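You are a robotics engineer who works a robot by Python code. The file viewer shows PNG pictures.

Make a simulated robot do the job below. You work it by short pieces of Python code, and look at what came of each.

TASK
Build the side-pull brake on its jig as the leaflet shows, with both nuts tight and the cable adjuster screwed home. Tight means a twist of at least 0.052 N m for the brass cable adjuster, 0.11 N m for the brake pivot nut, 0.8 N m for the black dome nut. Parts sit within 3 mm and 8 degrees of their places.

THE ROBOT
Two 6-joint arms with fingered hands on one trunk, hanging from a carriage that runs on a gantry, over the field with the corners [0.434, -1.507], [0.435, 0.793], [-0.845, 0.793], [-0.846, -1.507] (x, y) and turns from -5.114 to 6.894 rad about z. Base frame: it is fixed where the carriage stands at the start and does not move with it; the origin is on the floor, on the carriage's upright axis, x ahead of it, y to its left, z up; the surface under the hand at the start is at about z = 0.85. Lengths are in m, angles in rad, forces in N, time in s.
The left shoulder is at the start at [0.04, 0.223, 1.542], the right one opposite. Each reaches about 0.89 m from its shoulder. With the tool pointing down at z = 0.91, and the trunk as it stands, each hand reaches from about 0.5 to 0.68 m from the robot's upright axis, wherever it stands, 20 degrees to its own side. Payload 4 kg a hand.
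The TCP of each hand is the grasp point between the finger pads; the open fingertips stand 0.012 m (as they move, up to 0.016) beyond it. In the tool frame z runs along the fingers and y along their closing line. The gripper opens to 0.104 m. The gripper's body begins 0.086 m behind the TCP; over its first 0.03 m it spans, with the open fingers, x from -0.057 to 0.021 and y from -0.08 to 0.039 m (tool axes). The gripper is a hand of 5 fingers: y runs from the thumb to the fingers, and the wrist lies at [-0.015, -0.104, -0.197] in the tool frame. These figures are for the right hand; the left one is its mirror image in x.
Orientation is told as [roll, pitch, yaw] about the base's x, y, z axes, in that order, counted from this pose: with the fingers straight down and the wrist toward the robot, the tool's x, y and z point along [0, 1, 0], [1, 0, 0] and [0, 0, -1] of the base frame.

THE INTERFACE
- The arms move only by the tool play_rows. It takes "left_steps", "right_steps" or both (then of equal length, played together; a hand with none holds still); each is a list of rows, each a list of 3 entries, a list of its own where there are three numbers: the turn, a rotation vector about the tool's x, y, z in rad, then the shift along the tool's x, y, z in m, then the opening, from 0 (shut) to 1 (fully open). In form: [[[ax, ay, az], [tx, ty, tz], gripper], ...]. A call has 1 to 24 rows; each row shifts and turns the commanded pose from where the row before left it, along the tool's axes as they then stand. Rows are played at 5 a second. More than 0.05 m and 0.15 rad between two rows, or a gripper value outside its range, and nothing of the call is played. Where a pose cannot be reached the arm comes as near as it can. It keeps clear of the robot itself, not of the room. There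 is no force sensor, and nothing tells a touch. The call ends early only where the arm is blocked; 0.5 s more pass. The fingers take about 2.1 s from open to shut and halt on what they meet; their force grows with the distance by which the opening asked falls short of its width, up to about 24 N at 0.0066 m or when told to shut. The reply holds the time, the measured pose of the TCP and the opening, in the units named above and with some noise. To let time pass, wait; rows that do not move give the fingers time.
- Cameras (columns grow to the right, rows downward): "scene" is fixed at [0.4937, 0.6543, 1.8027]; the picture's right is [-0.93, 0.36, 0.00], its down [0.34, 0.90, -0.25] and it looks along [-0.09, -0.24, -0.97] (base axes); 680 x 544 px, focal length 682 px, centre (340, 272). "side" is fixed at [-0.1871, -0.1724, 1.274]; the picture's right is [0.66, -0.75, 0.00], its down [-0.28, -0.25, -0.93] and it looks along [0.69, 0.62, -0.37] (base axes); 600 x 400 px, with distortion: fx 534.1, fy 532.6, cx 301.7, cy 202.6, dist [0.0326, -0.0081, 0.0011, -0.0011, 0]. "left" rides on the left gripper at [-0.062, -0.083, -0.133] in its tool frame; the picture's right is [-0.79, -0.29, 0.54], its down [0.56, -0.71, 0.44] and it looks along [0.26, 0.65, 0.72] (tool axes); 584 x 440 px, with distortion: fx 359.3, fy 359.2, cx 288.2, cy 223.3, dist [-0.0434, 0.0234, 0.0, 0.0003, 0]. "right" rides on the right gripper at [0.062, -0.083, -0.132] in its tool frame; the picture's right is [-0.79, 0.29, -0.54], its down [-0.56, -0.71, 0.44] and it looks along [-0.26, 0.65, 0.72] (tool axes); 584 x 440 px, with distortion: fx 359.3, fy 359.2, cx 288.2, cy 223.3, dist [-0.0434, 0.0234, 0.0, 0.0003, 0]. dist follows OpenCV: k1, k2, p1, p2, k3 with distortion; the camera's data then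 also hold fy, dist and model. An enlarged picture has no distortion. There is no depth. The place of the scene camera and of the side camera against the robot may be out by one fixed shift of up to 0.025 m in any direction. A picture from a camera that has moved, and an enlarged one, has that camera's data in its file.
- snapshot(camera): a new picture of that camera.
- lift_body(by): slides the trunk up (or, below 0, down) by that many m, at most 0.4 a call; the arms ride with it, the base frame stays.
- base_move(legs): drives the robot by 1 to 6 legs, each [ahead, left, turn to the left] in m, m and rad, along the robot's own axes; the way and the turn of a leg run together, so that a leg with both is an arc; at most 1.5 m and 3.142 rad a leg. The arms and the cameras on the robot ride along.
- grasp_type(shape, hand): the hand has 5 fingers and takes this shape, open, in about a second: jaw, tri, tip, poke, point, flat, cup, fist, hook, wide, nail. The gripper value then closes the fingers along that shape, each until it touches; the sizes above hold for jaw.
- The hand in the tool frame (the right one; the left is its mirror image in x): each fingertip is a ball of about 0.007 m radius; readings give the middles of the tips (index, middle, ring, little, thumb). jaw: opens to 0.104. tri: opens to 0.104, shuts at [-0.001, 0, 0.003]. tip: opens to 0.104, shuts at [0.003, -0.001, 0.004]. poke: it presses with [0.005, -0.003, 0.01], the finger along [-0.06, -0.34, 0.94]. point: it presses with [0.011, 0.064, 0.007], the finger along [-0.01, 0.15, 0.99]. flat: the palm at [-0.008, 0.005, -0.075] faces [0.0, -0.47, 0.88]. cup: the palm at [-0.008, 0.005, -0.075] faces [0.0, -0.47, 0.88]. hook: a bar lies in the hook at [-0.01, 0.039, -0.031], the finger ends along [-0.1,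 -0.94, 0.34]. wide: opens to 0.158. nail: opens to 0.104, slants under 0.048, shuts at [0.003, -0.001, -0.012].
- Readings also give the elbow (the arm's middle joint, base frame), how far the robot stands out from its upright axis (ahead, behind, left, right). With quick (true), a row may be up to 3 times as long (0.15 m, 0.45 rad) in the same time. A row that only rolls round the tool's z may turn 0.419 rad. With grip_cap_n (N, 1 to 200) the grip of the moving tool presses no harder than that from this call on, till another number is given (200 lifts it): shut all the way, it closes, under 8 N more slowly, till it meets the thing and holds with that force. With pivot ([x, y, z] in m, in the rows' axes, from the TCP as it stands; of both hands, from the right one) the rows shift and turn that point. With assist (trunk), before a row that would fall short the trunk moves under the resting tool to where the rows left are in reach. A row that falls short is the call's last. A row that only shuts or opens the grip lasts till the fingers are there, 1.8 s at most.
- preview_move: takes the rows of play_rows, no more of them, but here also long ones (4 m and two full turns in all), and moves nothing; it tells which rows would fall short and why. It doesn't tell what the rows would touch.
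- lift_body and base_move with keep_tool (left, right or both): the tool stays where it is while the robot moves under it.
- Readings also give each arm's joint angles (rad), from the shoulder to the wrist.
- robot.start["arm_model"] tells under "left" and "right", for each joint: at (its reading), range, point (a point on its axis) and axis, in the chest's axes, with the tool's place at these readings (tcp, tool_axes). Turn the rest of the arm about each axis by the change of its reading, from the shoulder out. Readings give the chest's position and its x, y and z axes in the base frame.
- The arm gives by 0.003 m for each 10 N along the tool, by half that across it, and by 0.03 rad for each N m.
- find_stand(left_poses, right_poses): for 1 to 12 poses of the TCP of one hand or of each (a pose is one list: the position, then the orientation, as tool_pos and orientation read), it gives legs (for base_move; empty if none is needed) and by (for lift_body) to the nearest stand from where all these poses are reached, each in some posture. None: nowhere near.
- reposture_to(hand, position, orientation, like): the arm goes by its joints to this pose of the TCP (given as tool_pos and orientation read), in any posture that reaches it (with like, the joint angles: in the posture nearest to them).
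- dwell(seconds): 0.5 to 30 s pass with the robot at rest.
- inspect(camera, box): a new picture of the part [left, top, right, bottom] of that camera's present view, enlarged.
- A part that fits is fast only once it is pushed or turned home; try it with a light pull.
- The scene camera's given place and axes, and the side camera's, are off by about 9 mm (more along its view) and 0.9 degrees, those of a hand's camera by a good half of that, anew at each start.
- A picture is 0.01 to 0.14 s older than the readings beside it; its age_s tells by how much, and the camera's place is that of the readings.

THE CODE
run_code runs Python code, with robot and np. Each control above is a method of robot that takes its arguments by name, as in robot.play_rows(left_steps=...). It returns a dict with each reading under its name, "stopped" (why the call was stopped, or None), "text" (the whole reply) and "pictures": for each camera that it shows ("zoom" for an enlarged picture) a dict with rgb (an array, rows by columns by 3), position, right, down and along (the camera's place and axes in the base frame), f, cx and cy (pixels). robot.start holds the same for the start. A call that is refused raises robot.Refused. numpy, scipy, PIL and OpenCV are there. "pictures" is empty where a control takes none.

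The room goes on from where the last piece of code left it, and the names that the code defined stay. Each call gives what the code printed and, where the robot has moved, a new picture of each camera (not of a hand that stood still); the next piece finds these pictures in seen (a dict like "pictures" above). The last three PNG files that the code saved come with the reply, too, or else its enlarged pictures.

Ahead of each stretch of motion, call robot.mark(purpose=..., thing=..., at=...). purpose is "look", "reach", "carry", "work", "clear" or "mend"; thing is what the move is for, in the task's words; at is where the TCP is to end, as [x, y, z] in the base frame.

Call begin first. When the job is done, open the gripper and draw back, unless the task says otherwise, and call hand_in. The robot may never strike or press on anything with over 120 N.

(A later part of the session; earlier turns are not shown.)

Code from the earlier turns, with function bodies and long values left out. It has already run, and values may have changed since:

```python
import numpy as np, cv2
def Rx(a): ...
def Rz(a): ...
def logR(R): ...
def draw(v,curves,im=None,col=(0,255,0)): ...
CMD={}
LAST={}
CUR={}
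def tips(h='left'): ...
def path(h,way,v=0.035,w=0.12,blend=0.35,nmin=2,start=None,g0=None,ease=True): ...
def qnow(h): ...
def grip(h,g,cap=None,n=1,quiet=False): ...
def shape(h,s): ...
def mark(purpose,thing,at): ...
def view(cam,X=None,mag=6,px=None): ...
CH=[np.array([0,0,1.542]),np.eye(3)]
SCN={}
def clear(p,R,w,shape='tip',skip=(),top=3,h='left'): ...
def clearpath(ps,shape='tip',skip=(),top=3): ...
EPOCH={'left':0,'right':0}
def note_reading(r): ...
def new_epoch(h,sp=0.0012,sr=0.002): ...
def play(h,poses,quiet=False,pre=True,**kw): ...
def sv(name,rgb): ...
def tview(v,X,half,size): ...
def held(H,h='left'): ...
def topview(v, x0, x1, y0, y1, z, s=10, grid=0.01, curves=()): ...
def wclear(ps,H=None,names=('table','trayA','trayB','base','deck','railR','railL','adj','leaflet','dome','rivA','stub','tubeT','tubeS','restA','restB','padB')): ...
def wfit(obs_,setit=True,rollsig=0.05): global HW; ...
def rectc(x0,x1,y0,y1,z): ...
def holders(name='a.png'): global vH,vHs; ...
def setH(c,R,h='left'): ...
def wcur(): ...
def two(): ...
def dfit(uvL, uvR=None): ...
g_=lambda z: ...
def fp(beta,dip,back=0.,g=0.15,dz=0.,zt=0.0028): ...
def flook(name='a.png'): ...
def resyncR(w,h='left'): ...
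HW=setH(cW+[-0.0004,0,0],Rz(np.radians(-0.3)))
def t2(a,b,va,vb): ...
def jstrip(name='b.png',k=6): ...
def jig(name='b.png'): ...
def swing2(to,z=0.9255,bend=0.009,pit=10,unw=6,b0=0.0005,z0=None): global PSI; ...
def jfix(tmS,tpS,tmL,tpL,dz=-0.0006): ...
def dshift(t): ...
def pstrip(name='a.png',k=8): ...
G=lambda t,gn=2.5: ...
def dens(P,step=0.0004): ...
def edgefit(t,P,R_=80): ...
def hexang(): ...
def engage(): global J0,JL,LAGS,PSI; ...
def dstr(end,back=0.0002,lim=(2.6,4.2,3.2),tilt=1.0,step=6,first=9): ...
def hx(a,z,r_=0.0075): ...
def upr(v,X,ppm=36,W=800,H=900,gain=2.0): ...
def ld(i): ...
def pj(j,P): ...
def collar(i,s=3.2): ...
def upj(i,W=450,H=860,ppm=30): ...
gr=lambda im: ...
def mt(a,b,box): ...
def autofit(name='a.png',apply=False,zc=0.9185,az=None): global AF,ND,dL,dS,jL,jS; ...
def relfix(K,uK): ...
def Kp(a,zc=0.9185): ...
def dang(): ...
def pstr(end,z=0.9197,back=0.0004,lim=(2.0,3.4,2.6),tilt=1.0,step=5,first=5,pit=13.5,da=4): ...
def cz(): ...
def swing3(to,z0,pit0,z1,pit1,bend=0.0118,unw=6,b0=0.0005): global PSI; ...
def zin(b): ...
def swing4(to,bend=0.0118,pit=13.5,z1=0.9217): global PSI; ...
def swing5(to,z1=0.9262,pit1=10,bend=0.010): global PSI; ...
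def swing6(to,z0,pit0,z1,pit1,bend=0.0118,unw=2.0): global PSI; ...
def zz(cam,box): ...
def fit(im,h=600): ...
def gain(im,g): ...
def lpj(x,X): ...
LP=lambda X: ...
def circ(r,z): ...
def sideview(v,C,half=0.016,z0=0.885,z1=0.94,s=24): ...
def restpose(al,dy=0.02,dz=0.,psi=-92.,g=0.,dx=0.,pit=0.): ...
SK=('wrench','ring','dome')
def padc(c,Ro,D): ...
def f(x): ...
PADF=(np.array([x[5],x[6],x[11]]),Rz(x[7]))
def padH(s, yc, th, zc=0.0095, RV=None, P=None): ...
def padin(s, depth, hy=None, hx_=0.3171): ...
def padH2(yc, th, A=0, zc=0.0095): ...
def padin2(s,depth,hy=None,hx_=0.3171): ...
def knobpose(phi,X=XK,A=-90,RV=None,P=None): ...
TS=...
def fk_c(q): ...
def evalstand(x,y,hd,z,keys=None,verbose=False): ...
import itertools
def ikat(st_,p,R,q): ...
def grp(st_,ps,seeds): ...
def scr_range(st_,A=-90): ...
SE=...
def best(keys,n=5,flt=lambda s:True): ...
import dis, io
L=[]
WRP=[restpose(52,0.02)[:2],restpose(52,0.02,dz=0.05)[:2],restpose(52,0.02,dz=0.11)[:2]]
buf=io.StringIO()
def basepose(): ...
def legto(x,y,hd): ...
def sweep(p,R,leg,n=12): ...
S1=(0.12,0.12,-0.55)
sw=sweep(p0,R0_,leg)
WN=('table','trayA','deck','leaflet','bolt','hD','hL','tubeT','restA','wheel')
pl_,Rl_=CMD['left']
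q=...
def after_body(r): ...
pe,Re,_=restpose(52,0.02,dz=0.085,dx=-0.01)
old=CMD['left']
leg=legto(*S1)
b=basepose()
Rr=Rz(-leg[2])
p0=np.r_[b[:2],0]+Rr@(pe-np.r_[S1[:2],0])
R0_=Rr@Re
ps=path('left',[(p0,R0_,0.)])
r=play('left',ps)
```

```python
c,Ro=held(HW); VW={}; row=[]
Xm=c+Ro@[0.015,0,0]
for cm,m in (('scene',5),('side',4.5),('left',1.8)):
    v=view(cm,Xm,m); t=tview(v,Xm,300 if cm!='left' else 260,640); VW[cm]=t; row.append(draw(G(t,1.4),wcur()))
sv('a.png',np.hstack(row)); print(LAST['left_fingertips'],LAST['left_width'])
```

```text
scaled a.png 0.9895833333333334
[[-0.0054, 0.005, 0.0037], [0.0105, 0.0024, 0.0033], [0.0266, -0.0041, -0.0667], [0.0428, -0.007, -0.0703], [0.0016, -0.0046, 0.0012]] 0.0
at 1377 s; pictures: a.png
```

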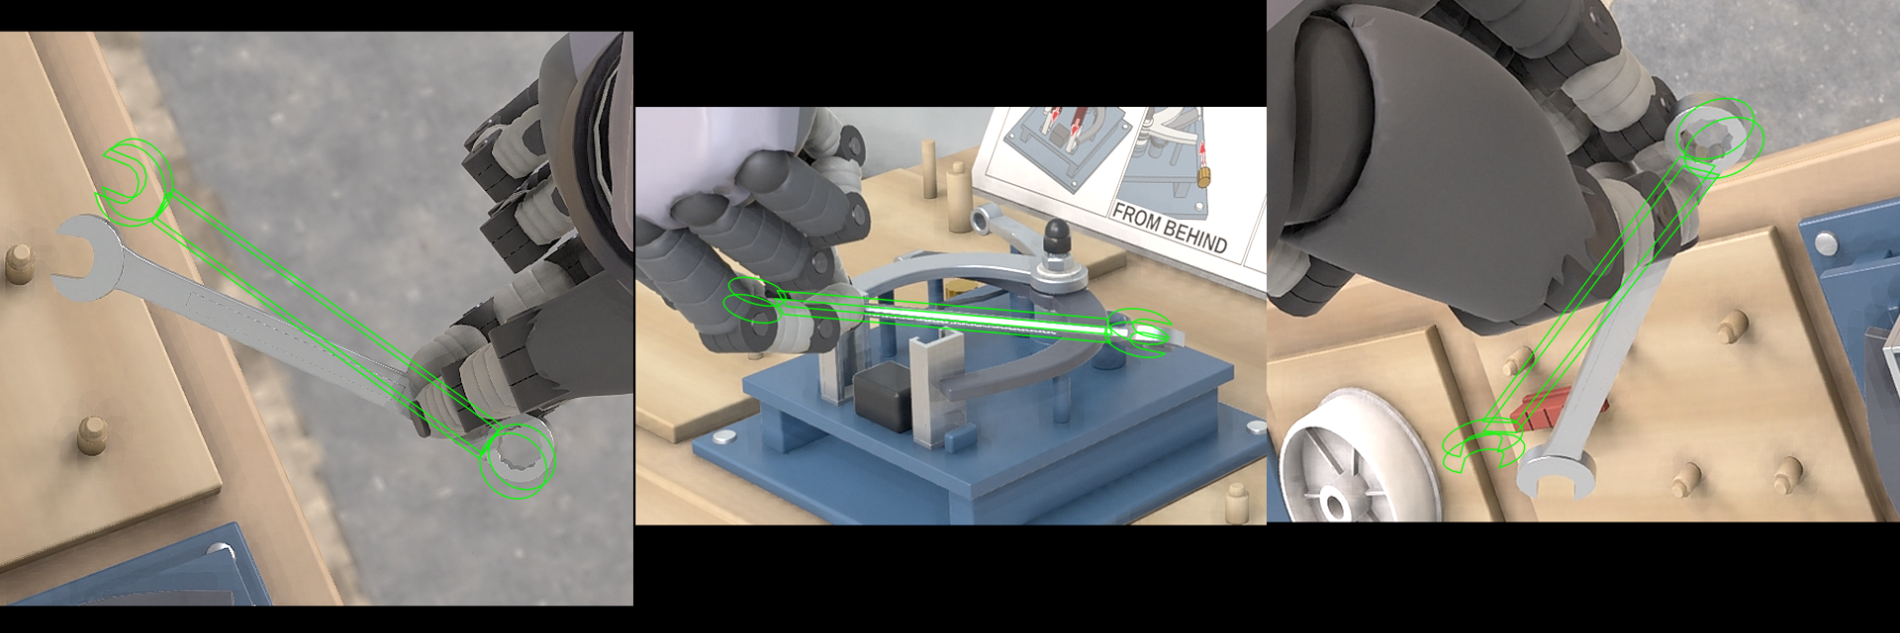

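```python
HW_old=HW
wfit([(VW['scene'],525.5,460,'ring'),(VW['left'],448,144.5,'ring'),(VW['scene'],50.5,279,'tp'),(VW['scene'],57.6,230,'tm'),(VW['left'],313.6,502,'tp'),(VW['left'],273,502,'tm')],rollsig=1.0)
c,Ro=held(HW); print('normal',Ro[:,2].round(2),'lean',np.degrees(np.arccos(Ro[2,2])).round(1)); tp=tips('left'); print('tips in wrench frame',((tp-HW[0])@HW[1]).round(4))
X=c+Ro@[-0.03,0,0]; r1=[]; r2=[]
for cm,m,h_ in (('scene',10,230),('side',10,200),('left',4,230)):
    t=tview(view(cm,X,m),X,h_,600); r1.append(G(t,1.6)['rgb']); r2.append(draw(G(t,1.6),wcur()))
sv('a.png',np.vstack([np.hstack(r1),np.hstack(r2)]))
sv('b.png',np.hstack([draw(G(VW[cm],1.4),wcur()) for cm in ('scene','side','left')]))
```

```text
res [-0.8 -0.4  0.  -0.1  0.7 -0.5  0.1  1.3 -0.7  0.2  0.1 -0.1] shift mm [ 5.1  2.9 -4.7] rot deg [17.1 -2.9 11.2]
head [0.3189 0.3391 0.9483] ring [0.2397 0.4309 0.96  ] grip [0.2705 0.3953 0.9555] pitch 5.5 psi -49.2
HW [ 0.0221 -0.0058  0.0203]
normal [0.48 0.31 0.82] lean 34.8
tips in wrench frame [[-0.0337 -0.0017 -0.003 ]
 [-0.02   -0.0096 -0.0003]
 [-0.0394 -0.0695  0.0349]
 [-0.0268 -0.0799  0.0392]
 [-0.0269 -0.004   0.0068]]
scaled b.png 0.9895833333333334
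at 1377 s; pictures: a.png, b.png
```

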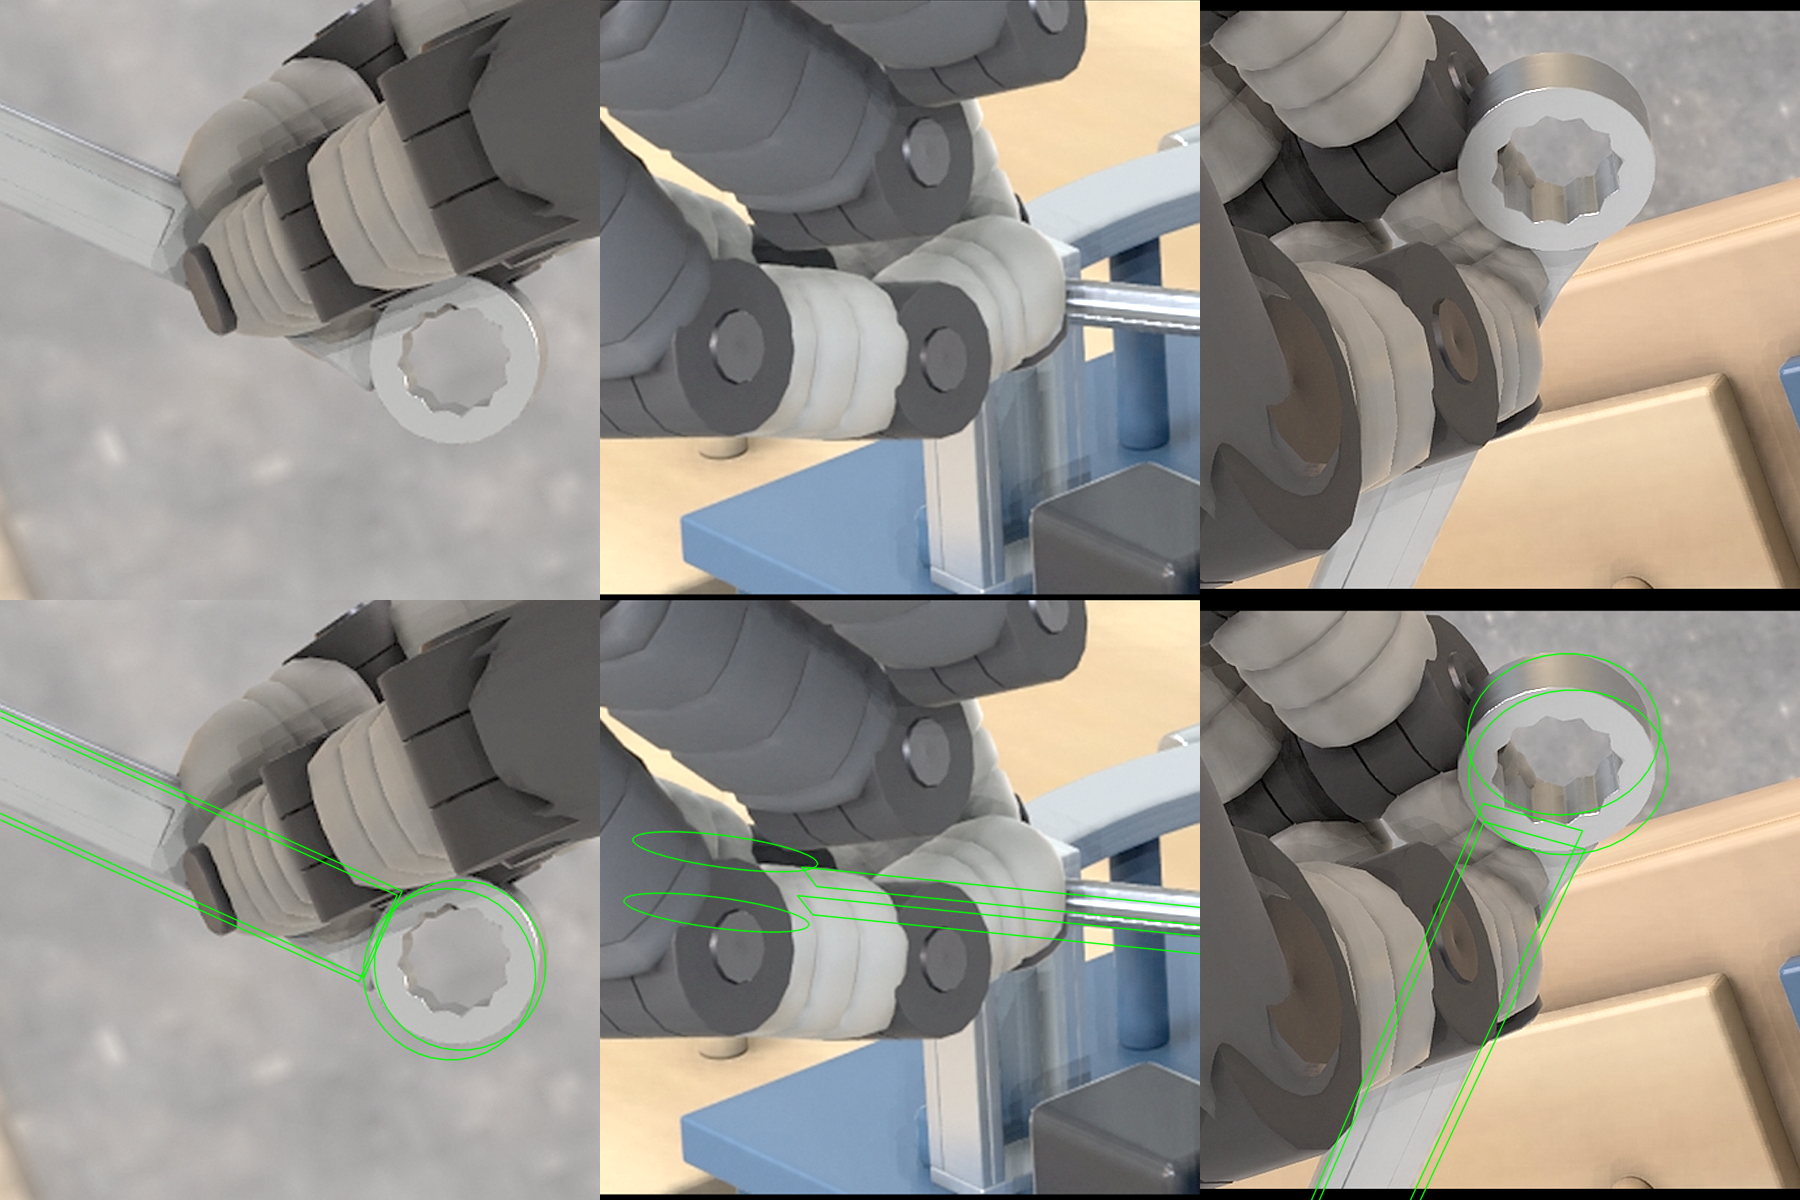

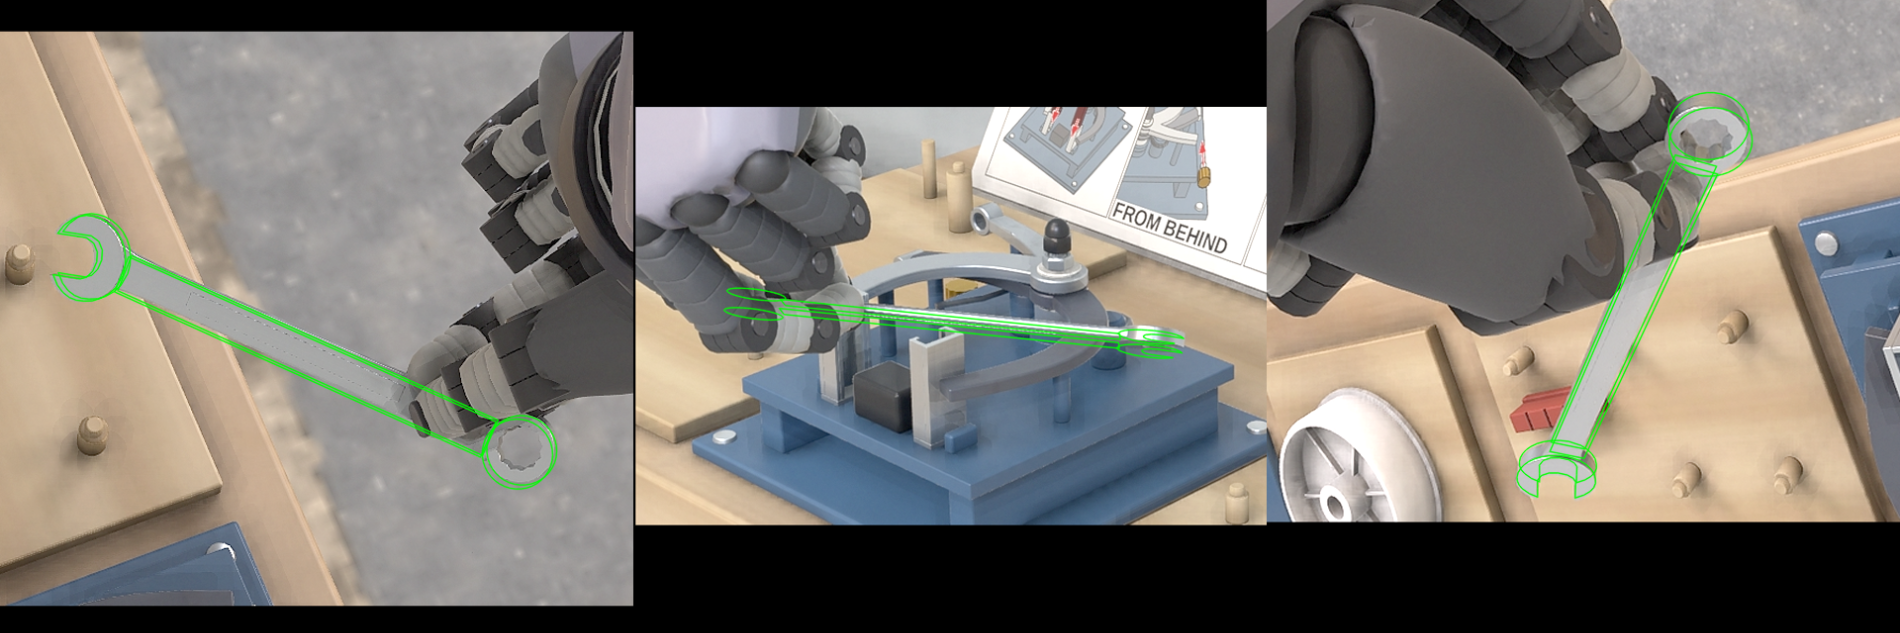

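```python
c,Ro=held(HW); HW=setH(c+[0,0,0.001],Ro@Rx(np.radians(3)))
for al in (28,33,38):
  for dy in (0.018,0.024):
    p,R,g=restpose(al,dy,psi=-89); print(al,dy,p.round(3),clear(p,R,0.0,'tri',skip=SK,top=4),clear(p,R,0.010,'tri',skip=SK,top=1),wclear([(p,R,g)])[:2])
WRP=[restpose(33,0.021,psi=-89,dz=d)[:2] for d in (0,0.04,0.085)]
p,R=CMD['left']
for st_ in ((0.12,0.12,-0.55,1.5),(0.11,0.13,-0.6,1.5),(0.10,0.14,-0.65,1.5),(0.10,0.16,-0.7,1.5)):
    m,qs=grp(st_,WRP,SE['wr']); sw=sweep(p,R,legto(*st_[:3])); print(st_,m,qs and [q.round(2) for q in qs],sw[-1][0].round(3),wclear(sw,names=WN)[:3])
```

```text
28 0.018 [0.495 0.362 0.879] [(3.0, 'index', 'trayA'), (4.6, 'middle', 'restB'), (8.1, 'middle', 'trayA'), (9.1, 'middle', 'tubeT')] [(0.0, 'index', 'trayA')] [(-1.0, 'restA', 0), (0.0, 'restB', 0)]
28 0.024 [0.495 0.368 0.879] [(3.0, 'index', 'trayA'), (8.1, 'middle', 'trayA'), (10.4, 'middle', 'restB'), (11.0, 'index', 'table')] [(0.0, 'index', 'trayA')] [(-2.7, 'restA', 0), (0.0, 'restB', 0)]
33 0.018 [0.495 0.362 0.879] [(3.6, 'index', 'trayA'), (5.1, 'middle', 'restB'), (9.4, 'middle', 'trayA'), (10.9, 'middle', 'tubeT')] [(1.0, 'index', 'trayA')] [(-1.1, 'restA', 0), (0.0, 'restB', 0)]
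33 0.024 [0.495 0.368 0.879] [(3.6, 'index', 'trayA'), (9.4, 'middle', 'trayA'), (10.7, 'middle', 'restB'), (11.6, 'index', 'table')] [(1.0, 'index', 'trayA')] [(-3.3, 'restA', 0), (0.0, 'restB', 0)]
38 0.018 [0.495 0.362 0.88 ] [(4.3, 'index', 'trayA'), (5.7, 'middle', 'restB'), (10.7, 'middle', 'trayA'), (12.3, 'index', 'table')] [(2.0, 'index', 'trayA')] [(-1.2, 'restA', 0), (-0.0, 'restB', 0)]
38 0.024 [0.495 0.368 0.88 ] [(4.3, 'index', 'trayA'), (10.7, 'middle', 'trayA'), (11.2, 'middle', 'restB'), (12.3, 'index', 'table')] [(2.0, 'index', 'trayA')] [(-3.6, 'restA', 0), (-0.0, 'restB', 0)]
(0.12, 0.12, -0.55, 1.5) -1.0 None [0.487 0.363 0.964] [(32.8, 'hD', 3), (43.7, 'bolt', 7), (57.1, 'hL', 3)]
(0.11, 0.13, -0.6, 1.5) 0.02 [array([-0.7 ,  0.69,  1.85,  0.95, -1.07, -2.98]), array([-0.82,  0.86,  2.  ,  1.  , -0.99, -2.84]), array([-1.05,  1.2 ,  2.15,  1.04, -0.71, -2.58])] [0.489 0.354 0.964] [(32.8, 'hD', 3), (46.1, 'bolt', 7), (57.7, 'hL', 3)]
(0.1, 0.14, -0.65, 1.5) 0.01 [array([-0.73,  0.71,  1.85,  0.97, -1.02, -2.94]), array([-0.86,  0.89,  2.  ,  1.02, -0.93, -2.79]), array([-1.14,  1.28,  2.14,  1.01, -0.58, -2.47])] [0.49  0.345 0.964] [(32.8, 'hD', 3), (48.5, 'bolt', 6), (58.3, 'hL', 3)]
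(0.1, 0.16, -0.7, 1.5) -1.0 None [0.499 0.345 0.964] [(32.8, 'hD', 3), (44.6, 'bolt', 6), (56.7, 'hL', 3)]
at 1377 s; pictures: none, as the robot has not moved
```

```python
WRP=[restpose(33,0.021,psi=-89,dz=d)[:2] for d in (0,0.04)]
L=[]
for st_ in itertools.product((0.0,0.04,0.08,0.12),(0.14,0.18,0.22,0.26),(-0.6,-0.7,-0.8,-0.9),(1.5,)):
    m,qs=grp(st_,WRP,SE['wr']); sw=sweep(p,R,legto(*st_[:3])); e=sw[-1][0]
    if m>0.1 and e[0]<0.505: L.append((round(float(np.linalg.norm(e[:2]-[0.495,0.365])),3),st_,m,qs[0].round(2),e.round(3),wclear(sw,names=WN)[:2],clearpath(sw,'tri',skip=SK)[0]))
for l in sorted(L,key=lambda l:l[0])[:8]: print(l)
```

```text
(0.001, (0.08, 0.22, -0.8, 1.5), 0.23, array([-0.73,  0.64,  1.9 ,  0.88, -1.02, -2.77]), array([0.496, 0.364, 0.964]), [(32.8, 'hD', 3), (37.0, 'bolt', 6)], (26.9, 'index', 'hD', 3))
(0.016, (0.08, 0.18, -0.7, 1.5), 0.12, array([-0.68,  0.67,  1.86,  0.93, -1.07, -2.88]), array([0.479, 0.365, 0.964]), [(32.8, 'hD', 3), (40.1, 'bolt', 7)], (27.7, 'index', 'hD', 3))
(0.027, (0.04, 0.26, -0.9, 1.5), 0.31, array([-0.7 ,  0.68,  1.85,  0.93, -0.98, -2.69]), array([0.468, 0.362, 0.964]), [(32.8, 'hD', 3), (38.7, 'bolt', 7)], (27.0, 'index', 'hD', 4))
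(0.039, (0.04, 0.22, -0.8, 1.5), 0.19, array([-0.65,  0.7 ,  1.82,  0.97, -1.04, -2.81]), array([0.456, 0.364, 0.964]), [(32.8, 'hD', 4), (43.1, 'bolt', 7)], (27.6, 'index', 'hD', 4))
(0.039, (0.08, 0.26, -0.8, 1.5), 0.24, array([-0.63,  0.52,  1.91,  0.78, -1.15, -2.76]), array([0.496, 0.404, 0.964]), [(27.0, 'bolt', 7), (33.5, 'hD', 3)], (26.4, 'index', 'bolt', 7))
(0.041, (0.08, 0.18, -0.8, 1.5), 0.18, array([-0.83,  0.75,  1.87,  0.98, -0.89, -2.8 ]), array([0.496, 0.324, 0.964]), [(32.8, 'hD', 3), (49.5, 'bolt', 6)], (29.4, 'index', 'hD', 3))
(0.043, (0.08, 0.22, -0.7, 1.5), 0.13, array([-0.59,  0.55,  1.87,  0.82, -1.19, -2.87]), array([0.479, 0.405, 0.964]), [(28.5, 'bolt', 7), (33.5, 'hD', 3)], (26.6, 'index', 'hD', 4))
(0.051, (0.04, 0.22, -0.9, 1.5), 0.19, array([-0.8 ,  0.78,  1.84,  1.03, -0.85, -2.73]), array([0.468, 0.322, 0.964]), [(32.8, 'hD', 3), (54.2, 'bolt', 6)], (29.6, 'index', 'hD', 3))
at 1377 s; pictures: none, as the robot has not moved
```

```python
S1=(0.08,0.22,-0.8); leg=legto(*S1); exp_=sweep(*CMD['left'],leg)[-1]
r=robot.base_move(legs=[leg]); after_body(r); print(r['time_s'],exp_[0])
def wl3(name='a.png',cams=(('scene',5),('side',4.5),('left',1.8))):
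    global VW
    c,Ro=held(HW); VW={}; row=[]; Xm=c+Ro@[0.015,0,0]
    for cm,m in cams:
        t=tview(view(cm,Xm,m),Xm,300 if cm!='left' else 260,630); VW[cm]=t; row.append(draw(G(t,1.4),wcur()))
    sv(name,np.hstack(row))
wl3(); print(LAST['left_fingertips'])
```

```text
stopped: None base [0.0789, 0.2134, -0.794] chest [0.0824, 0.2152, 1.5004]
left fk [0.4979 0.3642 0.9647] read [0.4963 0.3646 0.9631]
right fk [ 0.3125 -0.0849  1.0369] read [ 0.3124 -0.085   1.0359]
1379.9 [0.4958 0.3644 0.9641]
[[-0.0059, 0.0039, 0.0037], [0.0105, 0.0024, 0.0033], [0.0266, -0.0041, -0.0667], [0.0428, -0.007, -0.0703], [-0.0008, -0.0035, 0.0009]]
at 1380 s; pictures: scene, right, left, side, a.png
```

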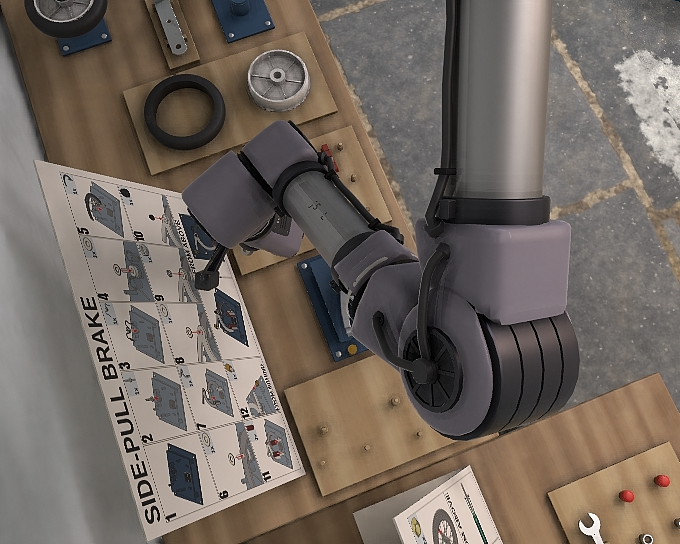

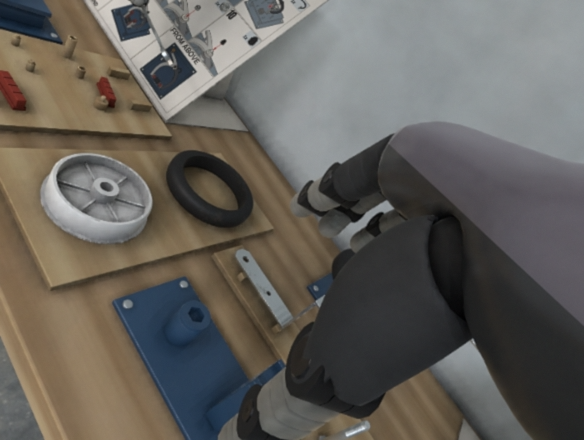

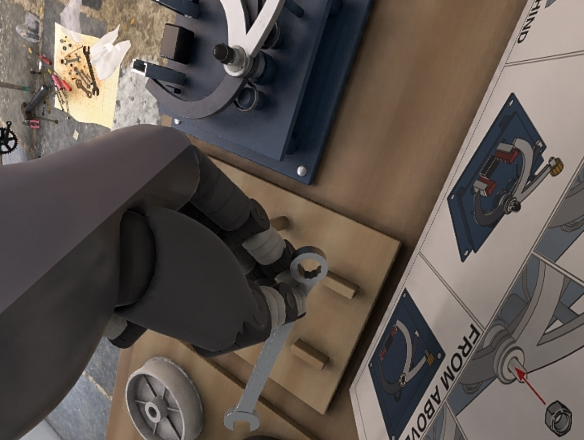

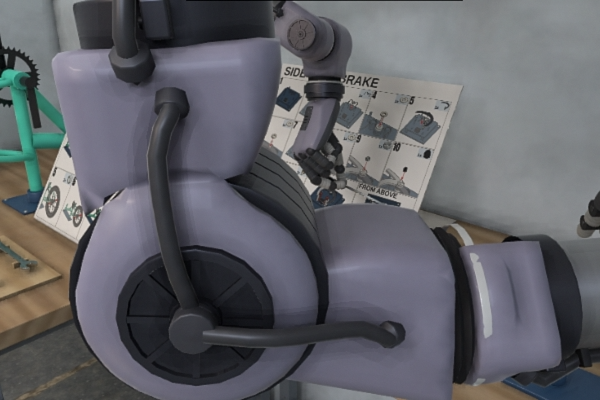

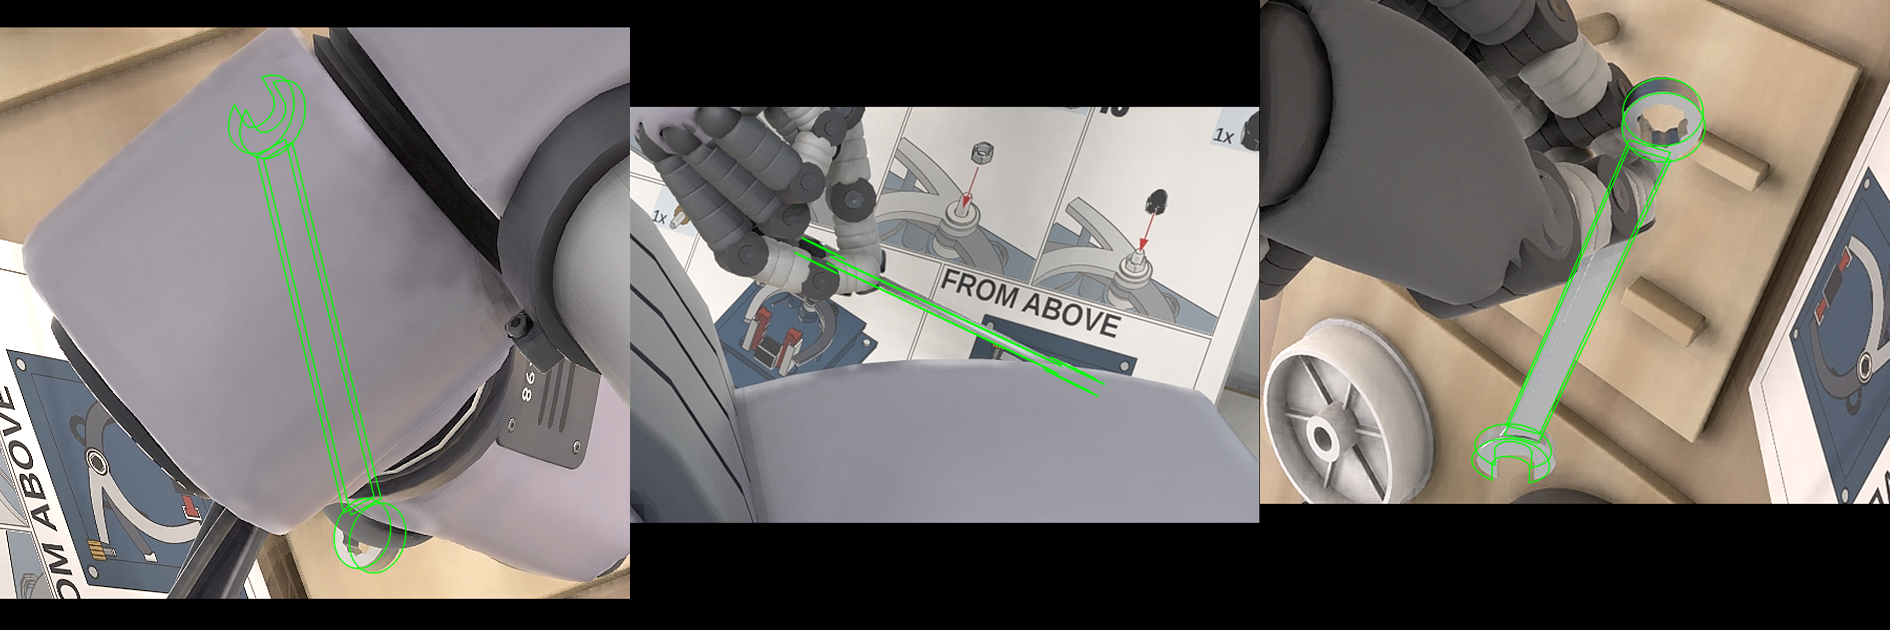

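```python
tg=restpose(31,0.019,psi=-90.5,dz=0.008,dx=-0.001)
ps=path('left',[tg]); ps+=[ps[-1]]; print(len(ps),clearpath(ps,'tri',skip=SK,top=4),wclear(ps,names=WN+('restB',))[:3])
r=play('left',ps)
def boxc(b):
    lo,hi=b[1],b[2]; return [rectc(lo[0],hi[0],lo[1],hi[1],hi[2]),rectc(lo[0],hi[0],lo[1],hi[1],0.8585)]
def wl4(name='a.png'):
    global VW
    c,Ro=held(HW); VW={}; row=[]; Xm=c+Ro@[0.015,0,-0.003]
    for cm,m,h_ in (('right',4,240),('left',1.8,260)):
        t=tview(view(cm,Xm,m),Xm,h_,900); VW[cm]=t; row.append(draw(G(t,1.4),wcur()+boxc(SCN['restA'])+boxc(SCN['restB'])))
    sv(name,np.hstack(row))
wl4()
```

```text
6 [(10.6, 'middle', 'restB', 4), (11.4, 'index', 'trayA', 4), (14.7, 'middle', 'tubeT', 4), (16.9, 'middle', 'trayA', 4)] [(5.1, 'restA', 4), (8.0, 'restB', 4), (15.6, 'trayA', 4)]
left720 t 1381.9 cmd [0.4946 0.3633 0.887 ] rpy [ 21.4  33.9 164.1] w 0.0 | read-cmd [-0.7  1.5  0.3] fk-cmd [ 0.1 -0.4  0.7] rot [ 2. -4.  2.]
at 1382 s; pictures: scene, left, side, a.png
```

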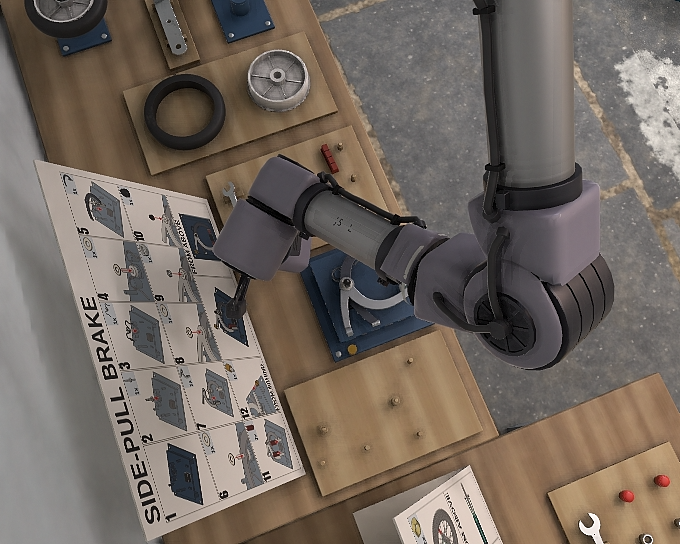

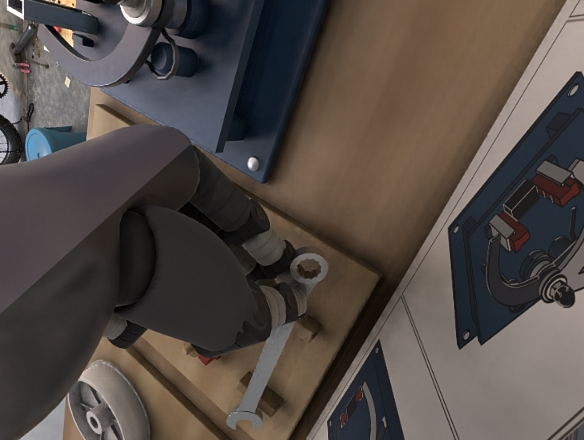

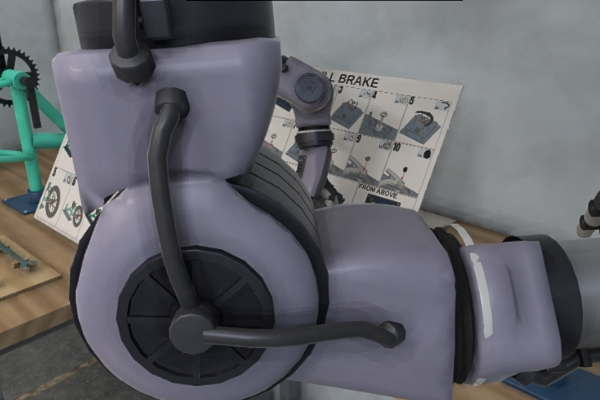

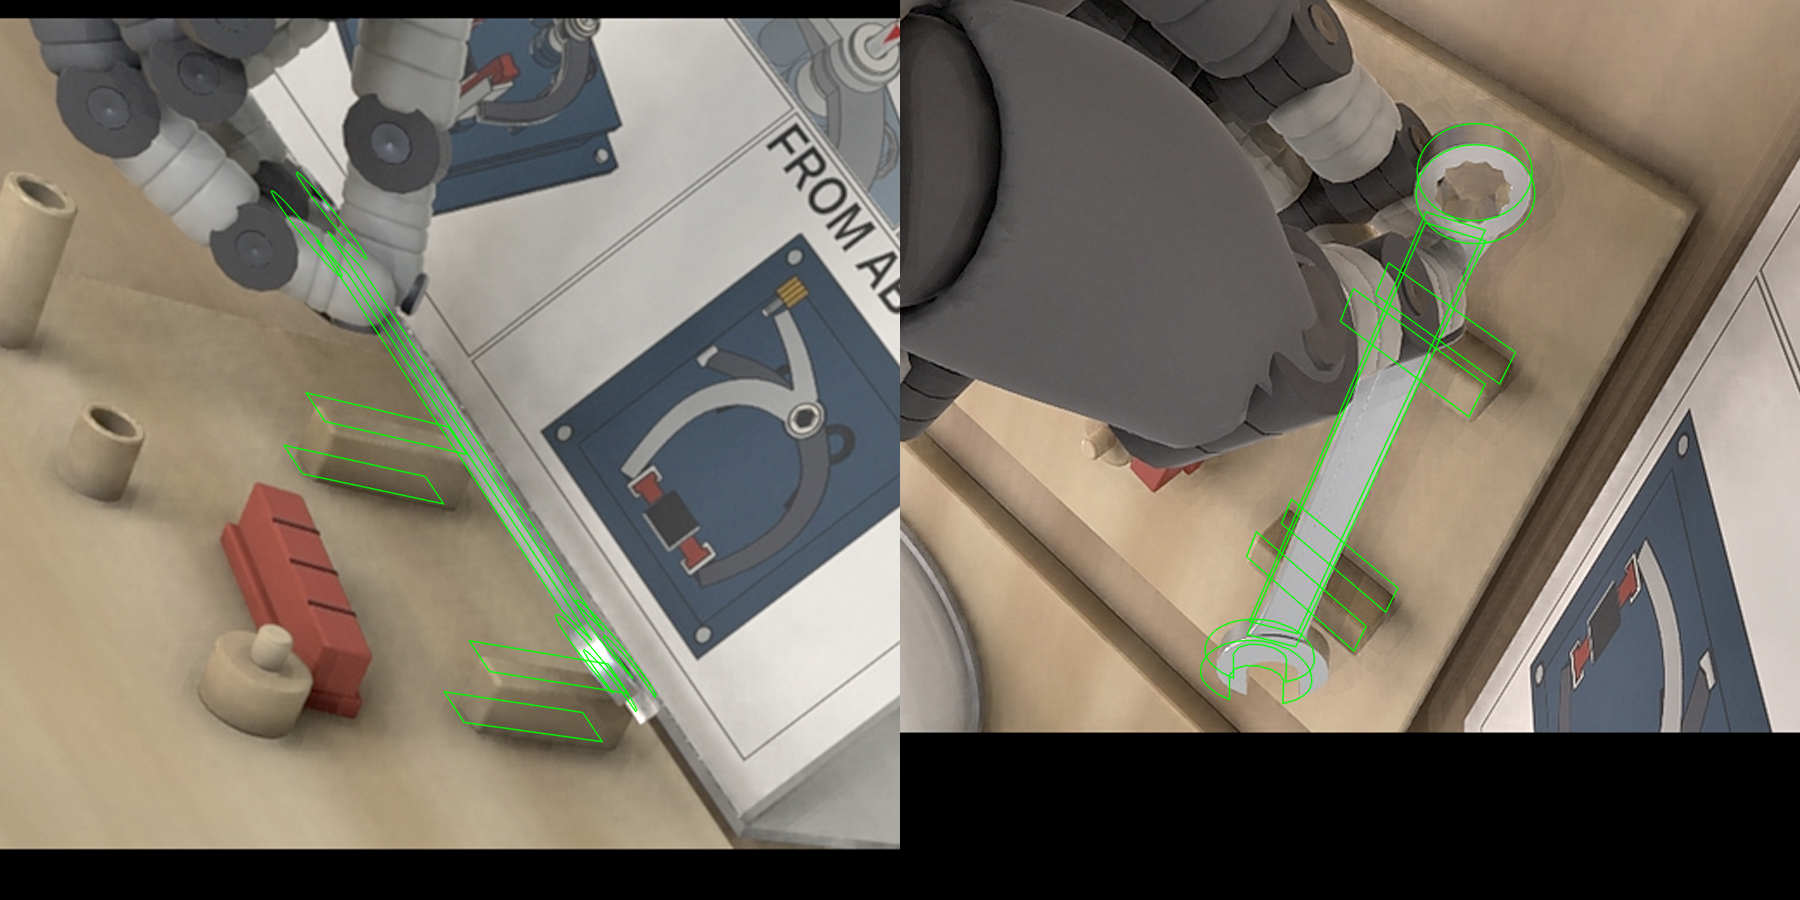

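```python
tg=restpose(31,0.018,psi=-91.5,dz=0.0008,dx=-0.002)
ps=path('left',[tg],v=0.004); ps+=[ps[-1]]; print(len(ps),clearpath(ps,'tri',skip=SK,top=3),clear(tg[0],tg[1],0.0083,'tri',skip=SK,top=2))
r=play('left',ps,True)
mark('clear','wrench',list(tg[0]+[-0.03,0,0.04]))
r=grip('left',0.08); print(r['left_fingertips'],r['left_width'])
wl4()
```

```text
5 [(4.2, 'index', 'trayA', 3), (5.7, 'middle', 'restB', 3), (9.7, 'middle', 'trayA', 3)] [(1.9, 'index', 'trayA'), (5.9, 'middle', 'restB')]
left722 t 1384.6 cmd [0.4941 0.3624 0.8798] rpy [ 21.4  33.9 163.3] w 0.0075 | read-cmd [-1.1 -0.7  1. ] fk-cmd [ 0.3 -1.3  0.7] rot [ 1. -4.  5.] 
[[-0.0074, 0.0122, 0.0038], [0.0096, 0.01, 0.004], [0.0263, -0.0067, -0.0591], [0.0417, -0.0104, -0.0648], [-0.0003, -0.0112, 0.0035]] 0.0075
at 1385 s; pictures: scene, left, side, a.png
```

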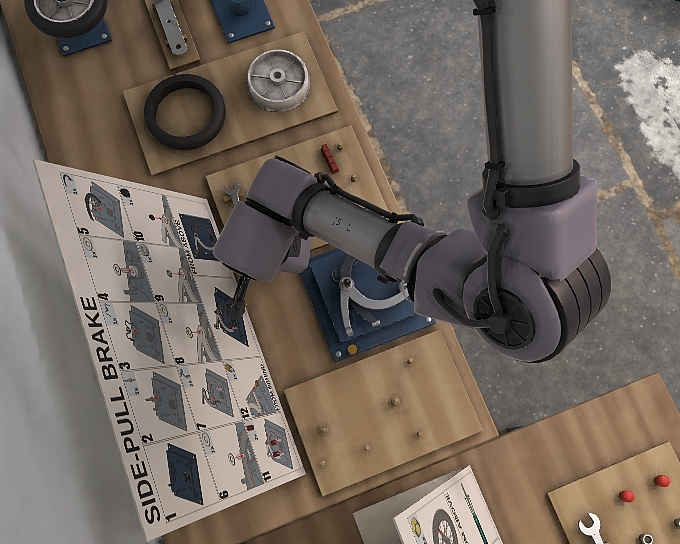

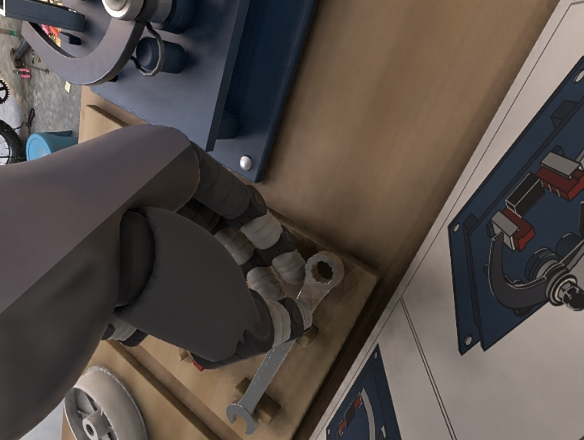

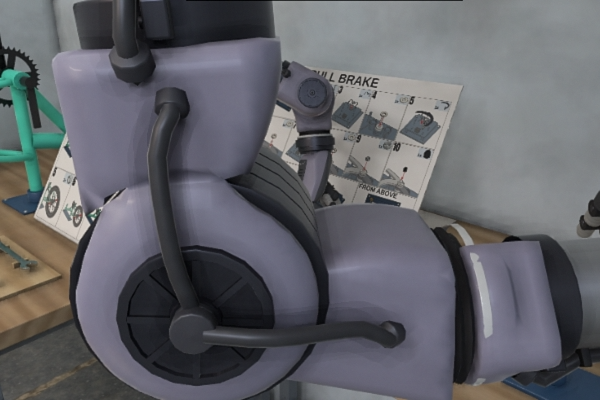

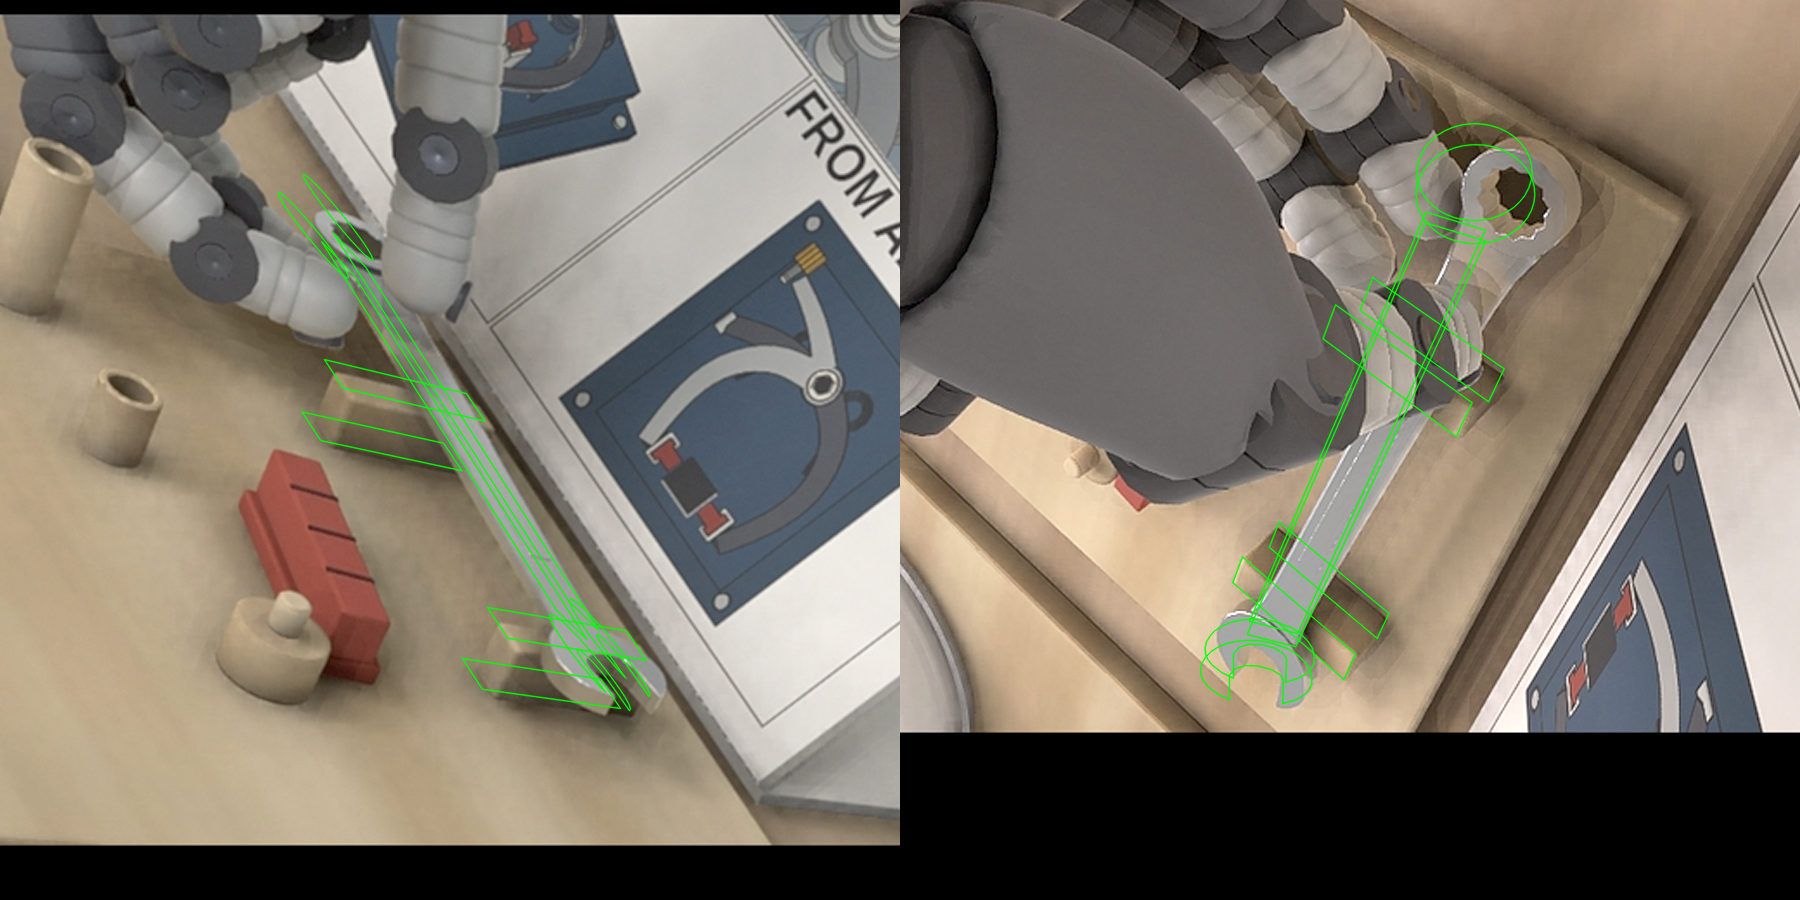

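```python
p,R=CMD['left']
way=[(p+[-0.007,0,0.002],R,0.08),(p+[-0.014,0,0.014],R,0.08),(p+[-0.02,0,0.05],R,0.1),(p+[-0.02,0,0.085],R,0.2)]
ps=[way[0],way[1],way[2],way[3]]; print(clearpath(ps,'tri',skip=SK))
S2=(0.05,-0.13,0.0); leg=legto(*S2); sw=sweep(*way[-1][:2],leg); print(leg,sw[-1][0],clearpath(sw,'tri',skip=SK))
print({k:grp(S2+(1.5,),TS[k][0],SE[k])[0] for k in ('pB','hL','pF','hD','adj')})
r=play('left',ps)
```

```text
[(3.9, 'index', 'trayA', 0), (7.9, 'middle', 'restB', 0), (8.6, 'middle', 'tubeT', 0)]
[0.10894900619176351, -0.3368689514658646, 0.794] [0.2209 0.256  0.9648] [(61.1, 'index', 'dk4', 3), (61.3, 'index', 'dk5', 3), (61.5, 'index', 'dk3', 3)]
{'pB': 0.63, 'hL': 0.59, 'pF': 0.09, 'hD': 0.46, 'adj': 0.29}
left723 t 1385.9 cmd [0.4741 0.3624 0.9648] rpy [ 21.4  33.8 163.5] w 0.0206 | read-cmd [-0.9 -0.7 -1.4] fk-cmd [-0.1 -1.1  1.1] rot [ 1. -3.  8.]
at 1386 s; pictures: scene, left, side
```

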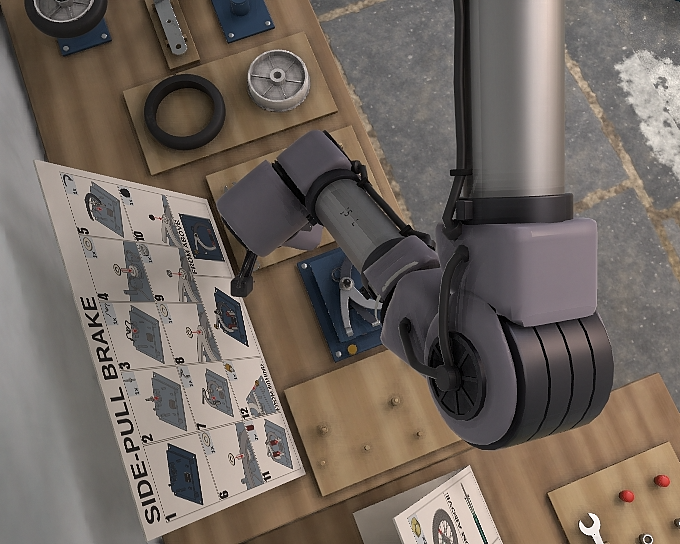

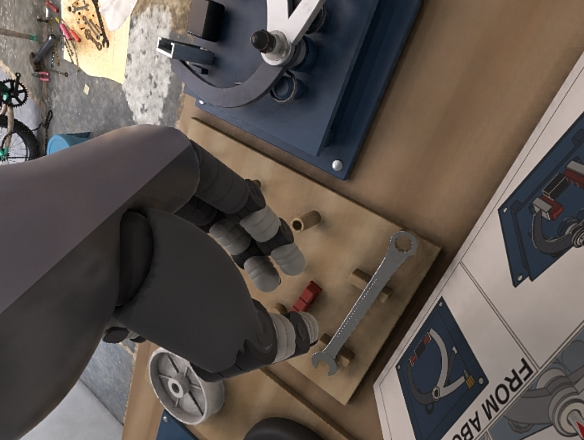

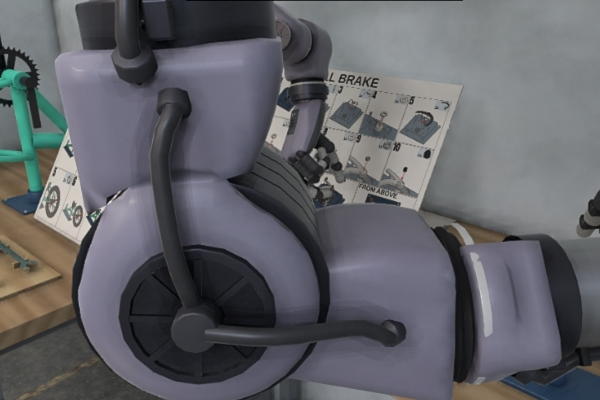

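```python
mark('reach','red pad',list(PADF[0]+[0,0.012,0.01]))
r=robot.base_move(legs=[leg]); after_body(r)
shape('left','tip'); print(LAST['time_s'],qnow('left').round(2),LAST['left_fingertips'])
# the wrench where it now lies
Xm=np.array([0.497,0.318,0.873]); v=view('scene',Xm,4); sv('a.png',topview(v,0.47,0.53,0.23,0.40,0.8735,8)); holders('b.png')
```

```text
stopped: None base [0.0484, -0.1316, -0.006] chest [0.0501, -0.1297, 1.4995]
left fk [0.2226 0.2526 0.9646] read [0.2229 0.2524 0.9638]
right fk [ 0.4252 -0.1775  1.0362] read [ 0.4246 -0.177   1.0374]
1389.4 [-1.06  0.98  2.23  0.78 -0.8  -2.39] [[-0.0105, 0.0552, 0.0043], [0.0107, -0.0045, -0.0458], [0.0262, -0.0076, -0.0548], [0.042, -0.009, -0.0615], [-0.0006, -0.0588, 0.0021]]
at 1392 s; pictures: scene, right, left, side, a.png, b.png
```

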